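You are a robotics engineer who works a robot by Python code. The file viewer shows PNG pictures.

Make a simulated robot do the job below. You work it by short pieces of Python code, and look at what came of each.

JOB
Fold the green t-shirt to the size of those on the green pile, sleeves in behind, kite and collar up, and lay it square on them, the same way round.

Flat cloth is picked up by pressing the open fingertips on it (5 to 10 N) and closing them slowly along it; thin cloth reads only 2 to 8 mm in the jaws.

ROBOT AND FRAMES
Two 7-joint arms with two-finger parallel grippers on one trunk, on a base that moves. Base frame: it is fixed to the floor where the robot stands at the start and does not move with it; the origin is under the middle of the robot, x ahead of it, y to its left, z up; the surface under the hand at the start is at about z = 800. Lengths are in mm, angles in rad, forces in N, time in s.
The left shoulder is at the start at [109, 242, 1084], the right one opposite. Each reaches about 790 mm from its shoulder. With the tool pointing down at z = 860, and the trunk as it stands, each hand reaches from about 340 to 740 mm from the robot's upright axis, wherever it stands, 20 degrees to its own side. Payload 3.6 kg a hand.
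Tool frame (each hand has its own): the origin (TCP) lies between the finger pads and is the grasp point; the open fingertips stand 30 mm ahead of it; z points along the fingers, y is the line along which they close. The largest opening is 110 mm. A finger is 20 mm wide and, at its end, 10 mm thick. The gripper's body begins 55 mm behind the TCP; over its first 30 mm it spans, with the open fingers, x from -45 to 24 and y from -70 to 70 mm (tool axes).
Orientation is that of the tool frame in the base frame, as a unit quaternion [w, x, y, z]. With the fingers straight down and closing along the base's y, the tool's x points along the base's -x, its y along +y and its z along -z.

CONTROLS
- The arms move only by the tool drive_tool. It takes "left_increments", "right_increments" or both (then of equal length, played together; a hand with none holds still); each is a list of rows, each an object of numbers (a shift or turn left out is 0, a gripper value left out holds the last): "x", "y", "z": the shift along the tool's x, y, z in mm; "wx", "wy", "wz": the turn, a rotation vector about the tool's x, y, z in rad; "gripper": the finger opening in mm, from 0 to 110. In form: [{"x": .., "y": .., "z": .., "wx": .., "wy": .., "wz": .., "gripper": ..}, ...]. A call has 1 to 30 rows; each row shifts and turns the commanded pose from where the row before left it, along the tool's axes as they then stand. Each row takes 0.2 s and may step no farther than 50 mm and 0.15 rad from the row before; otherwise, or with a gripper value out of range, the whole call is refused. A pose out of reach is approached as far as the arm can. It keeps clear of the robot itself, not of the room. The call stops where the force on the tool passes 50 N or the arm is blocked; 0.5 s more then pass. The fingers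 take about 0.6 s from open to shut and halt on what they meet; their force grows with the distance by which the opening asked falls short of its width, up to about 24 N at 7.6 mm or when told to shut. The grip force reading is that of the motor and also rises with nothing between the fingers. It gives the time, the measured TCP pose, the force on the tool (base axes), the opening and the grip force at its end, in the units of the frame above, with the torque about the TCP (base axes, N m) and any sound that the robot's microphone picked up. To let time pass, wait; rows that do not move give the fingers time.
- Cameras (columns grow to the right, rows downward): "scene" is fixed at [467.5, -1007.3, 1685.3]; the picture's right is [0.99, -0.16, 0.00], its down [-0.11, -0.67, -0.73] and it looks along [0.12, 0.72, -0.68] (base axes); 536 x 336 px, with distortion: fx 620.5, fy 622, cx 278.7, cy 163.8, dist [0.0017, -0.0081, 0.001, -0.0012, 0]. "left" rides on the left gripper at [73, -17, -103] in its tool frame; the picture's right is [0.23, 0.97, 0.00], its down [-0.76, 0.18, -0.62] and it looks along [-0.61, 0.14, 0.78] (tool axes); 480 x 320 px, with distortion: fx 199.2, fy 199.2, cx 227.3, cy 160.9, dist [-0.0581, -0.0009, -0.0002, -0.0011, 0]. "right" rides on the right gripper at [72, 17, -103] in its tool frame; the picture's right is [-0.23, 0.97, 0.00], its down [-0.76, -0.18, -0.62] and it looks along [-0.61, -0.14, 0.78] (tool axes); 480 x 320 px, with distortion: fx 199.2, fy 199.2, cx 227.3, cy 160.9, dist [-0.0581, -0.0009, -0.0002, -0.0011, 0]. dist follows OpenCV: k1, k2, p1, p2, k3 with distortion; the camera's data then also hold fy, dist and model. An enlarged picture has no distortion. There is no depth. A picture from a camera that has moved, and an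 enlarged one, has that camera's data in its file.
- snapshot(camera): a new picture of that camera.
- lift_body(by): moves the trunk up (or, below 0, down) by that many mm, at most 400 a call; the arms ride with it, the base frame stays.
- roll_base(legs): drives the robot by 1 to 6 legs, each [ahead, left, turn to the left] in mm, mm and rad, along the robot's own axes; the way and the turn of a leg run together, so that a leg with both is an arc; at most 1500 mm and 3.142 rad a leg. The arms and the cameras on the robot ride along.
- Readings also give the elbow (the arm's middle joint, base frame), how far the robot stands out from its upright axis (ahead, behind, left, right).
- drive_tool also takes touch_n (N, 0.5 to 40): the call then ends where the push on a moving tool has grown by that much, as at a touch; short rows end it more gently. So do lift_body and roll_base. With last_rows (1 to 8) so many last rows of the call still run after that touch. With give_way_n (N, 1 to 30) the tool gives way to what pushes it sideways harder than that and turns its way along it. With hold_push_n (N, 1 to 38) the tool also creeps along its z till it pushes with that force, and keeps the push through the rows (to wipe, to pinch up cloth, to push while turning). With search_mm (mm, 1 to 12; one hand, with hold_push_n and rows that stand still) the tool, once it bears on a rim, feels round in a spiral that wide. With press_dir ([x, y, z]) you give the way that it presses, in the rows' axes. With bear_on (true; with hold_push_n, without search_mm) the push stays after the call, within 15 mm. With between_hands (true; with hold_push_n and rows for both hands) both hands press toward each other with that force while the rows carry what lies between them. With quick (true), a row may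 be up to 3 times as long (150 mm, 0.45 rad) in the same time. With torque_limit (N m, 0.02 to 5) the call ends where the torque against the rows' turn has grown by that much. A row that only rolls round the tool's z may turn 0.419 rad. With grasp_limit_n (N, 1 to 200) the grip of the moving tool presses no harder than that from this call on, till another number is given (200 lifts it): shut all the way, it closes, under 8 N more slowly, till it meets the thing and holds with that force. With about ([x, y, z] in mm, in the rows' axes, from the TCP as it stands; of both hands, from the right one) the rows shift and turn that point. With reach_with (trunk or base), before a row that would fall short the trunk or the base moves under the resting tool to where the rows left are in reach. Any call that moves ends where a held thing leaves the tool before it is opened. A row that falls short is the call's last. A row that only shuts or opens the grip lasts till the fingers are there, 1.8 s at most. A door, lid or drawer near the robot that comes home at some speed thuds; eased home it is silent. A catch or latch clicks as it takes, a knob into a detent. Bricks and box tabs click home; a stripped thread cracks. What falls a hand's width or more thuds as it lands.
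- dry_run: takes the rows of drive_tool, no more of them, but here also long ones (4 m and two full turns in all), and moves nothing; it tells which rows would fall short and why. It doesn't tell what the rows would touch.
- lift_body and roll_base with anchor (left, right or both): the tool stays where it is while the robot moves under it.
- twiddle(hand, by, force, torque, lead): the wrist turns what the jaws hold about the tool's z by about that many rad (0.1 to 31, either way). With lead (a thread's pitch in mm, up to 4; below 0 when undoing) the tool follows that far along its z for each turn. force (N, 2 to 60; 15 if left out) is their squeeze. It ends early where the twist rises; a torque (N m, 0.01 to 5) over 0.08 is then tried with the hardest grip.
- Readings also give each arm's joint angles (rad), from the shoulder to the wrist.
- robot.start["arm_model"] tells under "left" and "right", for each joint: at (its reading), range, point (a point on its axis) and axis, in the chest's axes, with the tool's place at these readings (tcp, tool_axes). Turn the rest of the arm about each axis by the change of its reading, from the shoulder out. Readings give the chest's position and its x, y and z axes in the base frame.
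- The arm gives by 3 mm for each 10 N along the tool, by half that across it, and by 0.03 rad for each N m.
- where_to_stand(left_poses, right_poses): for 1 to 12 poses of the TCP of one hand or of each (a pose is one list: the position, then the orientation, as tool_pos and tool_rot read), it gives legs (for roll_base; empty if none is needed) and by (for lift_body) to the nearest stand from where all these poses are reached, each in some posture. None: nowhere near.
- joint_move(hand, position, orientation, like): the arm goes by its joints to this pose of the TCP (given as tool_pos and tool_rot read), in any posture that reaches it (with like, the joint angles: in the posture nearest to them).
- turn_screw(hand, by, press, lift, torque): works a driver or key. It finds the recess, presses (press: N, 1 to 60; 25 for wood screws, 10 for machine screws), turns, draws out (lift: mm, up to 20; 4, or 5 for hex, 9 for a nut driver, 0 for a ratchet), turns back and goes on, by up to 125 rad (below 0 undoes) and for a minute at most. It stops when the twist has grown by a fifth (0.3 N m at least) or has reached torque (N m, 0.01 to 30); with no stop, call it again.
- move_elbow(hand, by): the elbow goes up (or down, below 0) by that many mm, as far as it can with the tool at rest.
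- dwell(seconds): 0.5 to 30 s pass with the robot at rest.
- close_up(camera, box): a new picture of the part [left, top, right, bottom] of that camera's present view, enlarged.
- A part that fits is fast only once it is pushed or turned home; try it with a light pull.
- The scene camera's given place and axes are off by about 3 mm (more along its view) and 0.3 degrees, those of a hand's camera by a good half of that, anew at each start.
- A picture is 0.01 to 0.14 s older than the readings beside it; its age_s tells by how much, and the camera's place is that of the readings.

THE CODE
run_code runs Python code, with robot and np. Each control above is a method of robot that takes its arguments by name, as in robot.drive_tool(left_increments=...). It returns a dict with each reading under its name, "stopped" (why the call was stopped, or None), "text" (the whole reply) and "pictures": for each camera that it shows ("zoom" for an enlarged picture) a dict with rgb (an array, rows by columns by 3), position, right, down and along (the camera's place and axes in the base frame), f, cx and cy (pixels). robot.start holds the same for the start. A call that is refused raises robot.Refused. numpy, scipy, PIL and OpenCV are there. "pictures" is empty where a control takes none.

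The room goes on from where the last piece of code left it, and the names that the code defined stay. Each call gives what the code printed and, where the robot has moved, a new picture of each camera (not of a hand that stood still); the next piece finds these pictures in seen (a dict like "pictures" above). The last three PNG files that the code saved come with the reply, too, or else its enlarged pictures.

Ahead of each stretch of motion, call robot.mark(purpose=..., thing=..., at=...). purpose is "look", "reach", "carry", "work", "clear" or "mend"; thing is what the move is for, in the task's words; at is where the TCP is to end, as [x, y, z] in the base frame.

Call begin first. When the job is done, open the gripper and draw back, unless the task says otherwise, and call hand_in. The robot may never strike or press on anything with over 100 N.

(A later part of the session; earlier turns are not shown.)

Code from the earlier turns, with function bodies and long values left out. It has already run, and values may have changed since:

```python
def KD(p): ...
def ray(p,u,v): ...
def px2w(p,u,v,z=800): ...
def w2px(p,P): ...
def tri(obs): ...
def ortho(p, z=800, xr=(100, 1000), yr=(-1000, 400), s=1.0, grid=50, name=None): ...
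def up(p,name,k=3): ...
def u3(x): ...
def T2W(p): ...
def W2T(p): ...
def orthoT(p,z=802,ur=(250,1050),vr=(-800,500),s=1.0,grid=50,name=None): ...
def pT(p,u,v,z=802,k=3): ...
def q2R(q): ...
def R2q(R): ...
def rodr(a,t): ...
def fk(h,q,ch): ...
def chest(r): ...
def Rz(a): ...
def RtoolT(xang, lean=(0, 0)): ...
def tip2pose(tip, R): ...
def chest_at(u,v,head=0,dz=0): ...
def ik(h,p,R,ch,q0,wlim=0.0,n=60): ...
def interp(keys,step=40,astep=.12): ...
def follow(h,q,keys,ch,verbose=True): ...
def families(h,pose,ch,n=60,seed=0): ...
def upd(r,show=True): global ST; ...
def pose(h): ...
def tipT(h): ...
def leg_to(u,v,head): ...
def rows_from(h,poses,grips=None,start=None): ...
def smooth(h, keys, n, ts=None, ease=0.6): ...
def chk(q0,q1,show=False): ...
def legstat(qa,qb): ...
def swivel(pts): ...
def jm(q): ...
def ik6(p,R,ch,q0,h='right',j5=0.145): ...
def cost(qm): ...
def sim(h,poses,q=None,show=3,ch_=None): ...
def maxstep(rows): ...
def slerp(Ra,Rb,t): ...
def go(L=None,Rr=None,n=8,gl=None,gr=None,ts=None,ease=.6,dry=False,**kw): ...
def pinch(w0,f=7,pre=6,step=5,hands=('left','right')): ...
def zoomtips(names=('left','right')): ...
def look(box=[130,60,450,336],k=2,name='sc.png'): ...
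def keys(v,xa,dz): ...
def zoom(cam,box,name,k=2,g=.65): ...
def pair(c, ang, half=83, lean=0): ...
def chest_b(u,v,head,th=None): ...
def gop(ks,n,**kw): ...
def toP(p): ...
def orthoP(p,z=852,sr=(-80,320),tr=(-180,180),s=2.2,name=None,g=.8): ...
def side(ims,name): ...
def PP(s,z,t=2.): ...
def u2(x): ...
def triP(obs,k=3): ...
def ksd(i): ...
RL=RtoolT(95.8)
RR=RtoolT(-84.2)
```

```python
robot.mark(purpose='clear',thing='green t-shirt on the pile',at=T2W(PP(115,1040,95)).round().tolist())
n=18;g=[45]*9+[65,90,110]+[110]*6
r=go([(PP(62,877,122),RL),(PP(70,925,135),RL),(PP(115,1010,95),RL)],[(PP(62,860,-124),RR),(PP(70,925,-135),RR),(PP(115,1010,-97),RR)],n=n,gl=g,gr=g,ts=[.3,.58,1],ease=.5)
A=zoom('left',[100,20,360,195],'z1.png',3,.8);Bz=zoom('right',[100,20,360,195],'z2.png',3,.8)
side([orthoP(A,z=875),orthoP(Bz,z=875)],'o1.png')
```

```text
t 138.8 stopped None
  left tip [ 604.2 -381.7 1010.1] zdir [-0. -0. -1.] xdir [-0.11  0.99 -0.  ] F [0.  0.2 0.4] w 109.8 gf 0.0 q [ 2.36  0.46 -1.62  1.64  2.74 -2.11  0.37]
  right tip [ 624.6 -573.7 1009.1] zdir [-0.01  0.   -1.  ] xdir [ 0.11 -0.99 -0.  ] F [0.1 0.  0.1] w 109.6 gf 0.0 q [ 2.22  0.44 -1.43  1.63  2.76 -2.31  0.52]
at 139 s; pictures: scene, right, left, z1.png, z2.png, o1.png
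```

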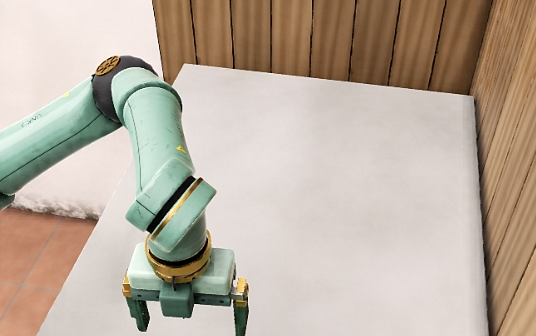

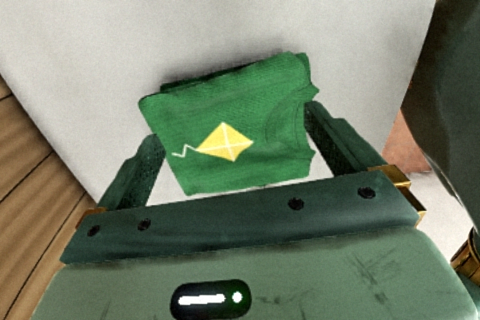

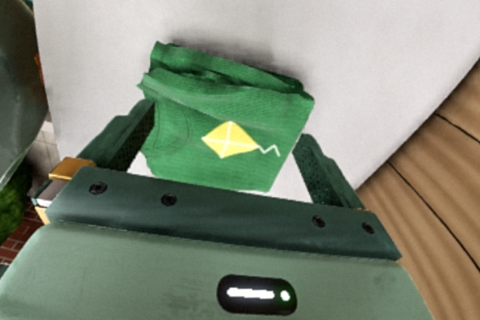

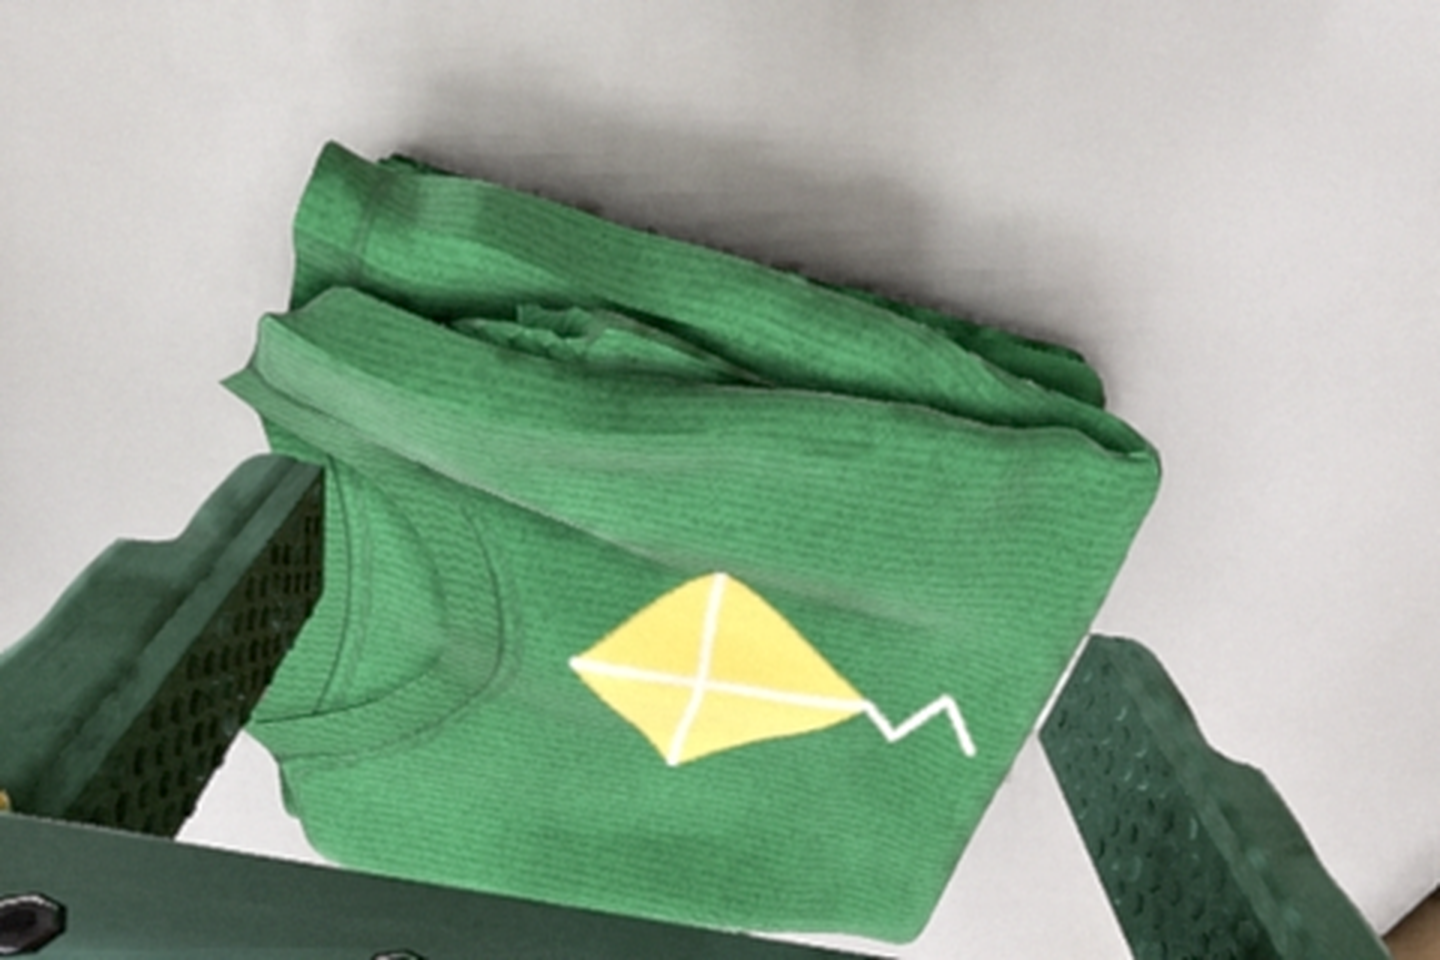

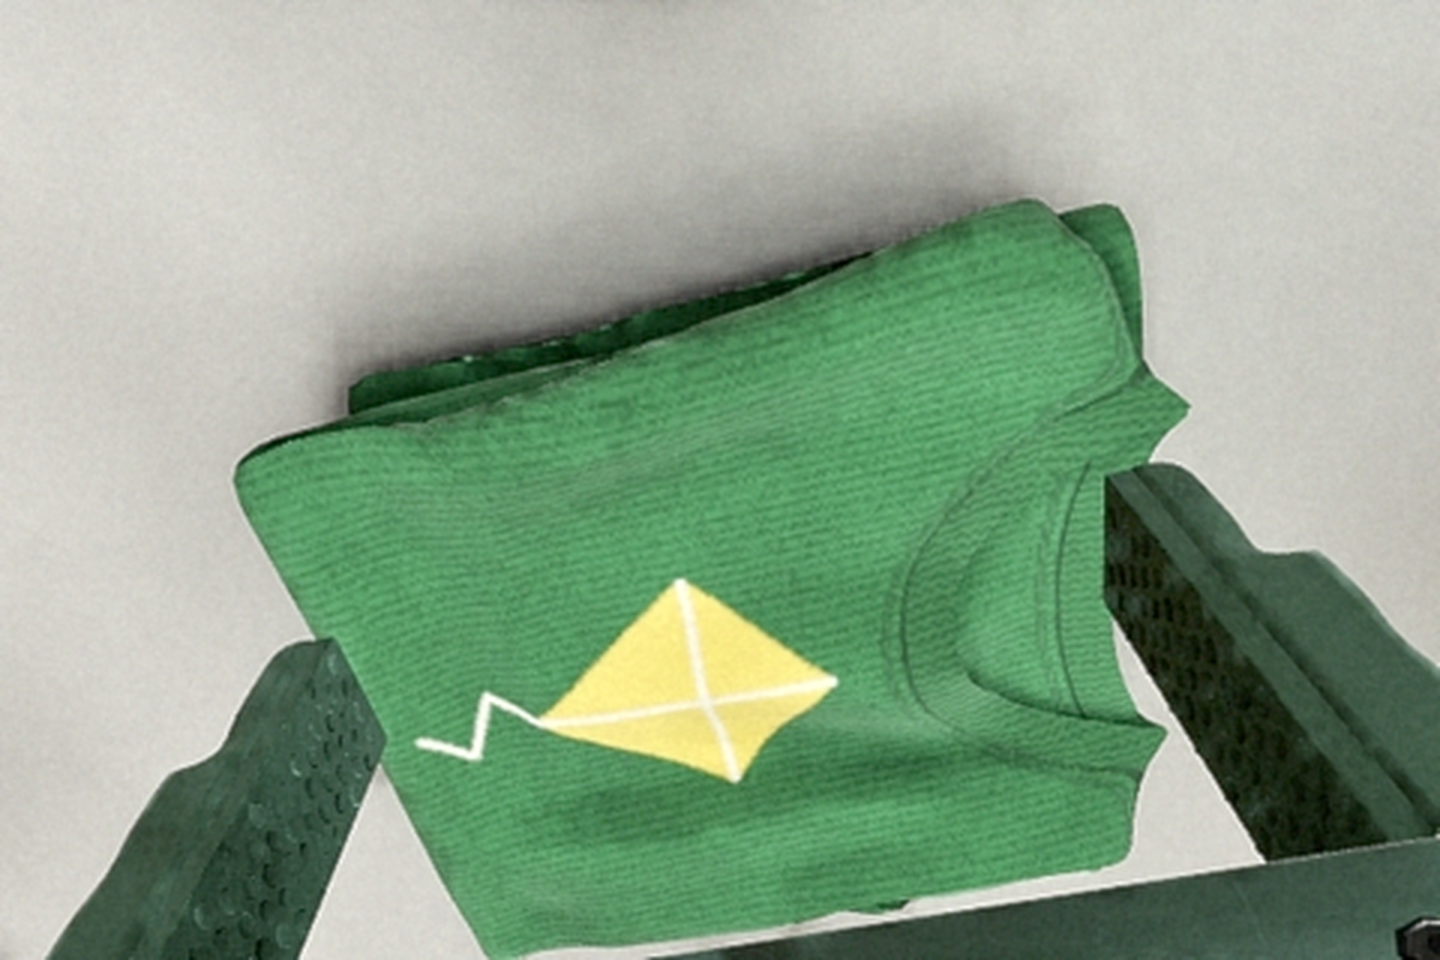

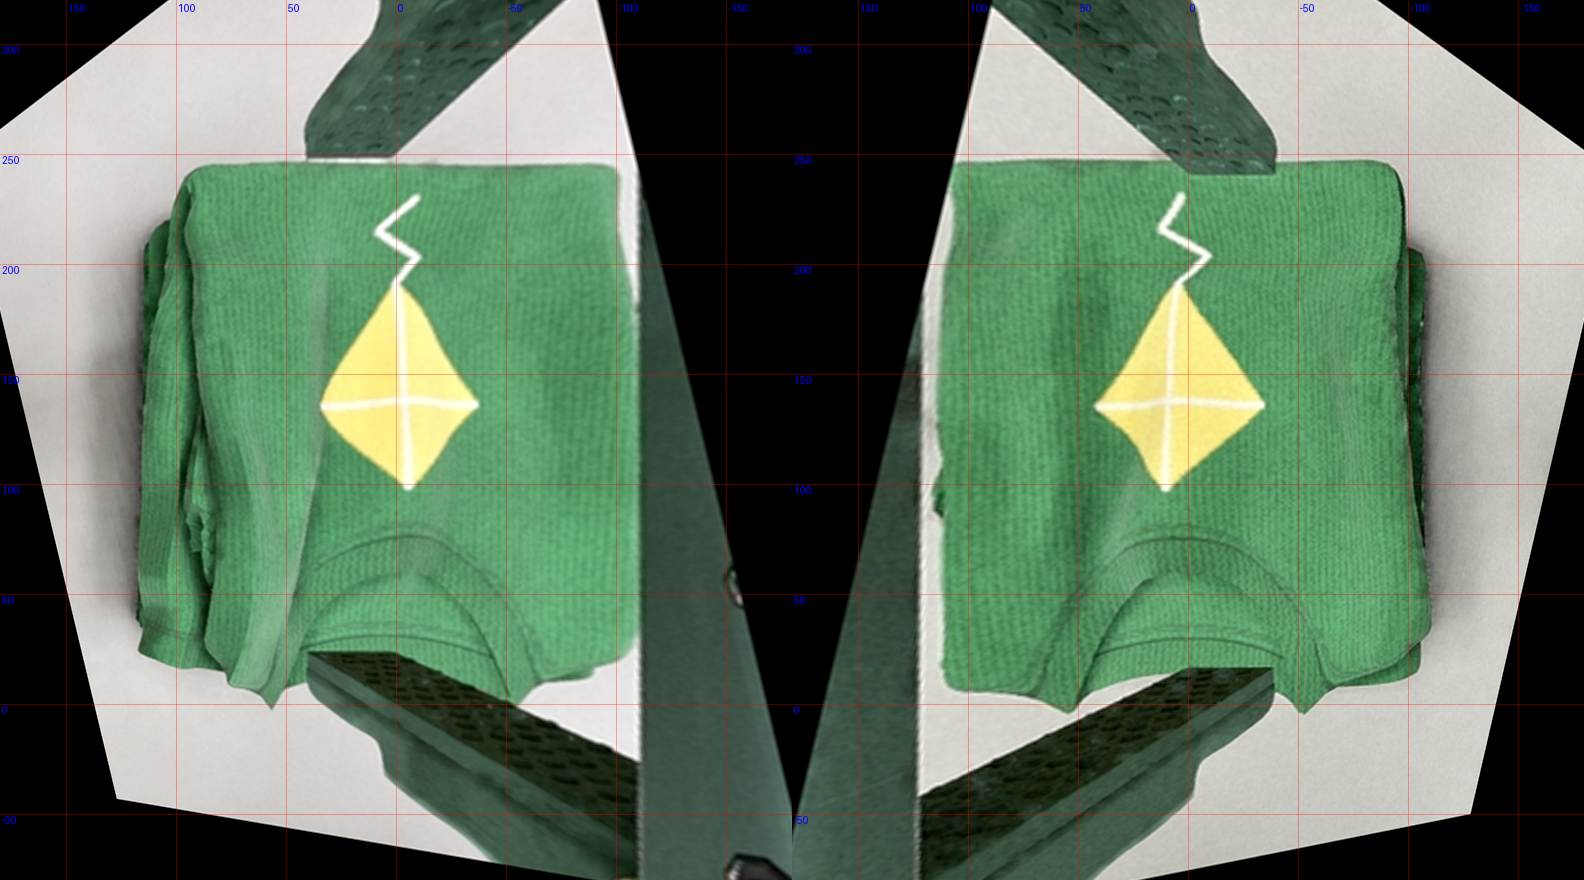

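```python
for n_,a,b in [('left shoulder',(265,315),(1130,858)),('left collar tip',(220,383),(1167,733)),('right collar tip',(245,725),(1189,405)),('kite top',(570,662),(837,681)),('kite bottom',(868,706),(540,723)),('kite left',(722,573),(738,781)),('kite right',(672,766),(680,579)),('tail',(972,752),(418,742)),('fold right',(915,940),(237,478)),('fold left',(1158,470),(492,958)),('sleeve tip',(560,310),(895,910))]:
    print(n_,triP([(A,*a),(Bz,*b)]))
def pP(p,u,v,z,k=3): return toP(pT(p,u,v,z,k))
print('hem left',pP(A,330,141,864),pP(A,470,178,866),pP(A,830,285,866),'right shoulder',pP(Bz,1030,199,870),'hem right',pP(Bz,1110,205,862))
print('pile bottom corners',pP(A,395,153,802),pP(A,1083,352,804),pP(Bz,350,387,804))
C1=zoom('left',[135,50,235,115],'z1.png',3,.7)
```

```text
left shoulder (array([ 15.7,  84. , 898.6]), [1.4, 1.4])
left collar tip (array([ -3.7,  55.8, 873.7]), [0.9, 0.9])
right collar tip (array([ -1.8, -53.4, 875.7]), [2.0, 2.0])
kite top (array([ 97.4,   2.3, 887.3]), [0.4, 0.4])
kite bottom (array([190.3,   2.5, 878.6]), [0.3, 0.3])
kite left (array([134.3,  37.5, 881.3]), [0.5, 0.5])
kite right (array([135.9, -35.7, 877.5]), [0.5, 0.5])
tail (array([226.8,  -3.2, 884.2]), [0.4, 0.4])
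fold right (array([241.6, -92.4, 880.7]), [0.2, 0.2])
fold left (array([237.6,  94.4, 886. ]), [1.0, 1.0])
sleeve tip (array([ 85.9,  98.6, 891.7]), [5.0, 5.0])
hem left [ 21.5 115.2 864. ] [ 54.2 115.6 866. ] [143.8 113.2 866. ] right shoulder [  33.3 -109.   870. ] hem right [  12.5 -101.5  862. ]
pile bottom corners [ 22.5 105.  802. ] [238.  100.9 804. ] [232.3 -89.1 804. ]
at 139 s; pictures: z1.png
```

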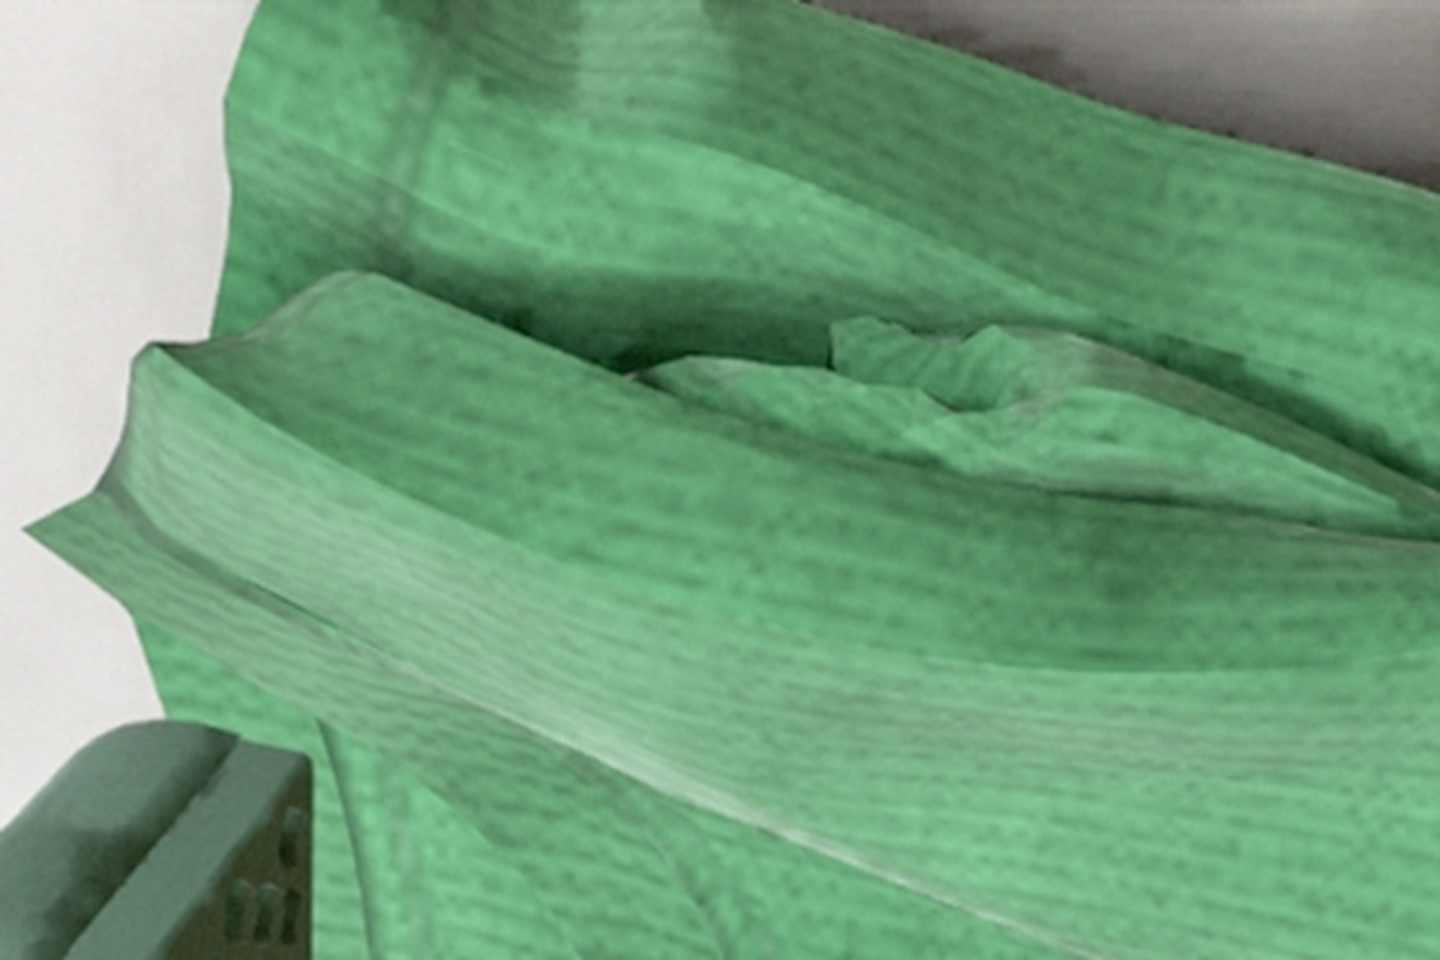

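```python
robot.mark(purpose='clear',thing='green t-shirt on the pile',at=T2W(PP(115,1100,95)).round().tolist())
r=upd(robot.lift_body(by=60))
A=zoom('left',[120,30,340,180],'z1.png',2,.8);Bz=zoom('right',[120,30,340,180],'z2.png',2,.8)
side([orthoP(A,z=875),orthoP(Bz,z=875)],'o1.png')
```

```text
t 140.1 stopped None
  left tip [ 605.1 -382.  1068.8] zdir [ 0.  0. -1.] xdir [-0.11  0.99  0.  ] F [0.1 0.3 0.4] w 109.8 gf 0.0 q [ 2.28  0.42 -1.68  1.54  2.71 -2.07  0.26]
  right tip [ 625.4 -573.2 1068.4] zdir [-0.01  0.   -1.  ] xdir [ 0.1  -0.99 -0.  ] F [-0.  -0.2  0.3] w 109.6 gf 0.0 q [ 2.26  0.41 -1.65  1.52  2.71 -2.1   0.26]
at 140 s; pictures: scene, right, left, z1.png, z2.png, o1.png
```

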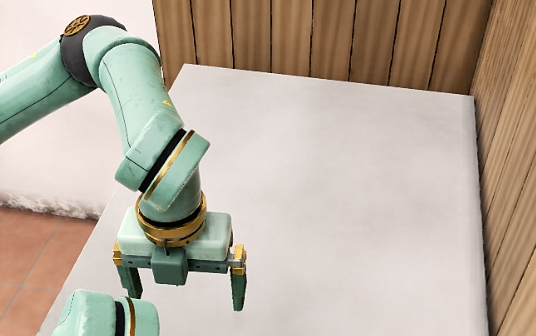

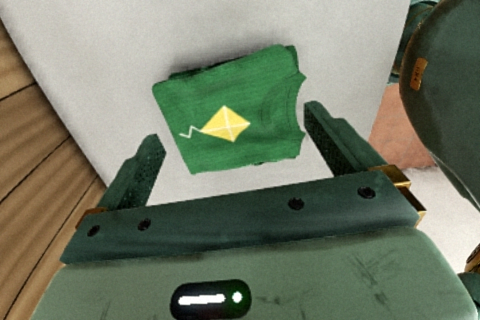

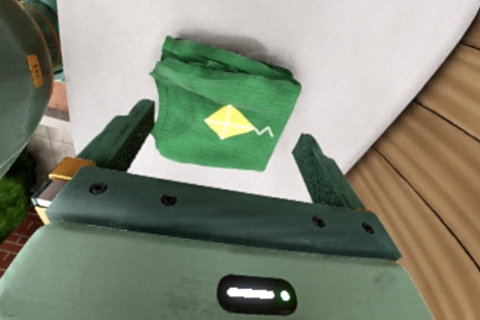

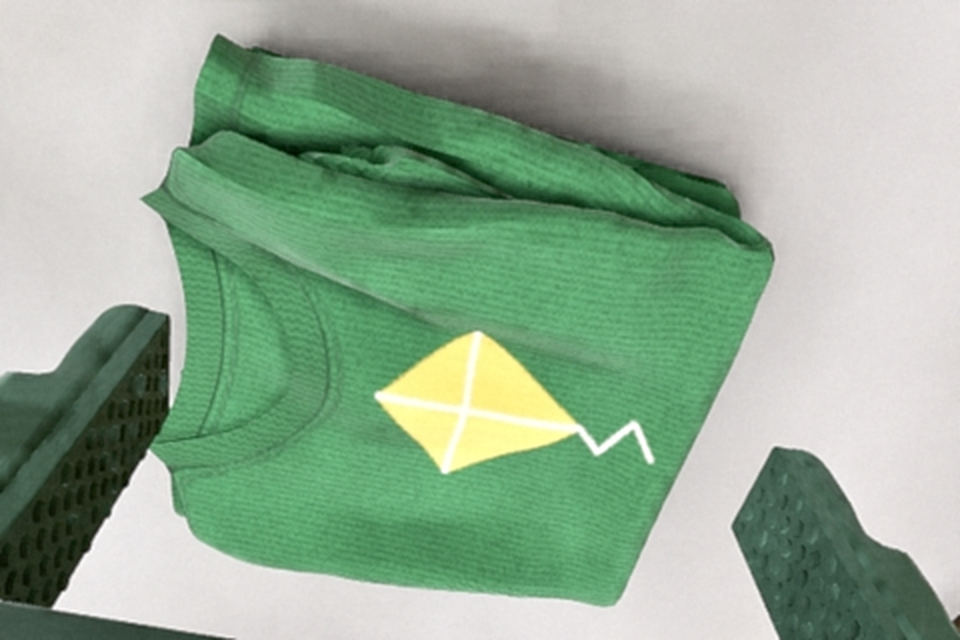

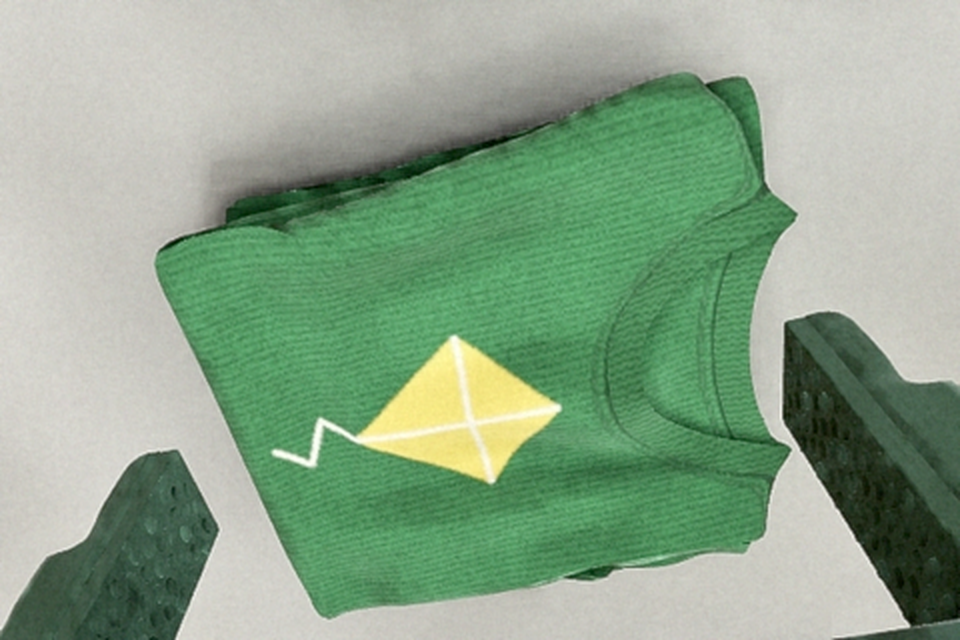

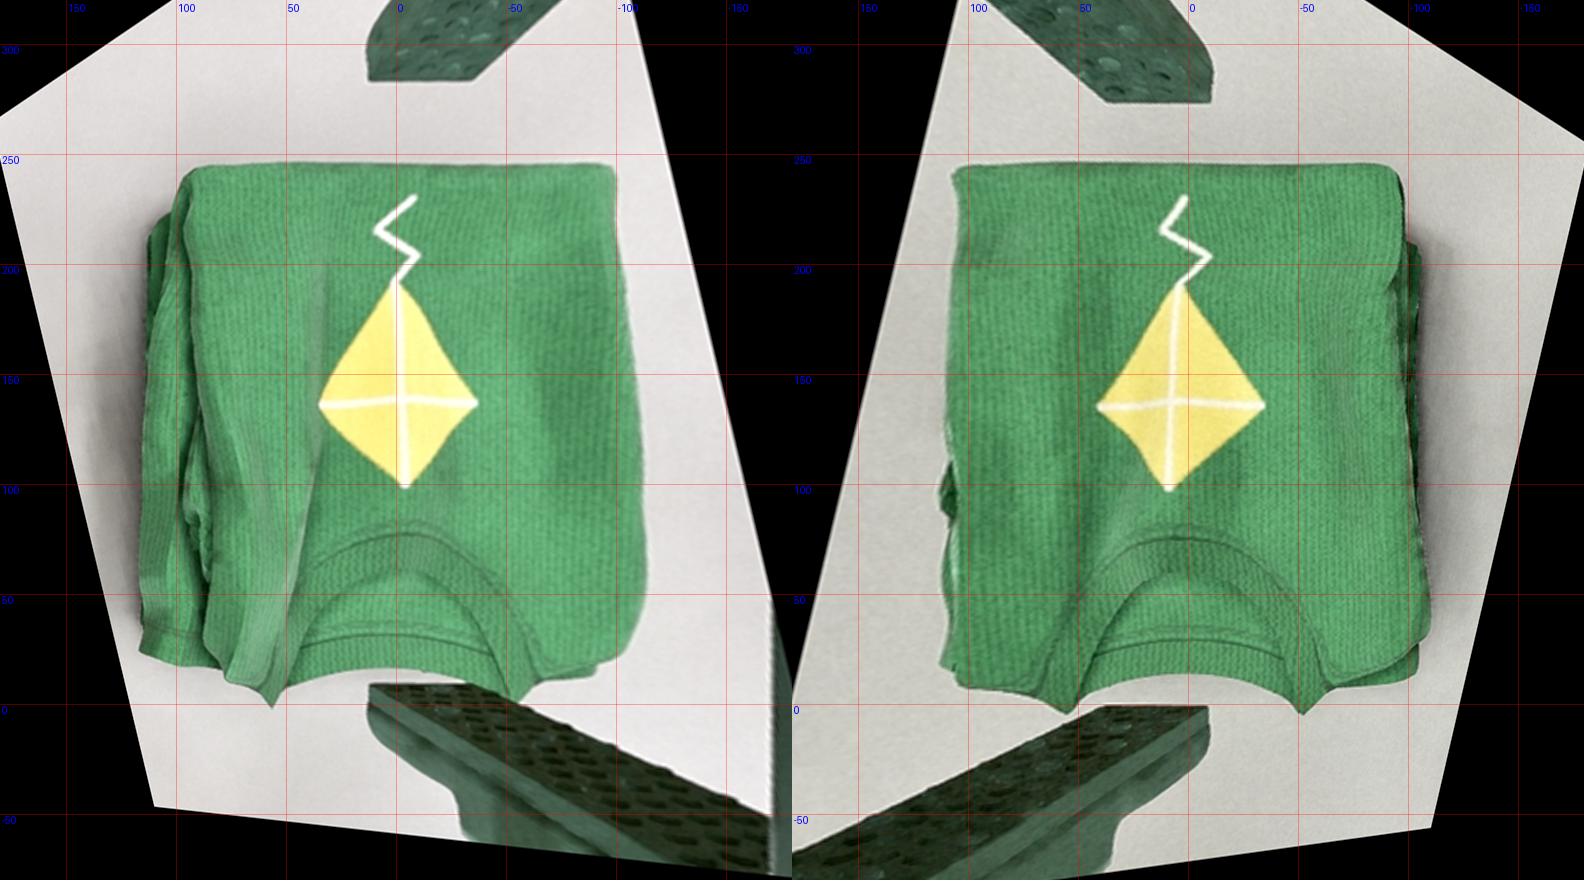

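Request:
hand_in()

```text
Handed in.
```

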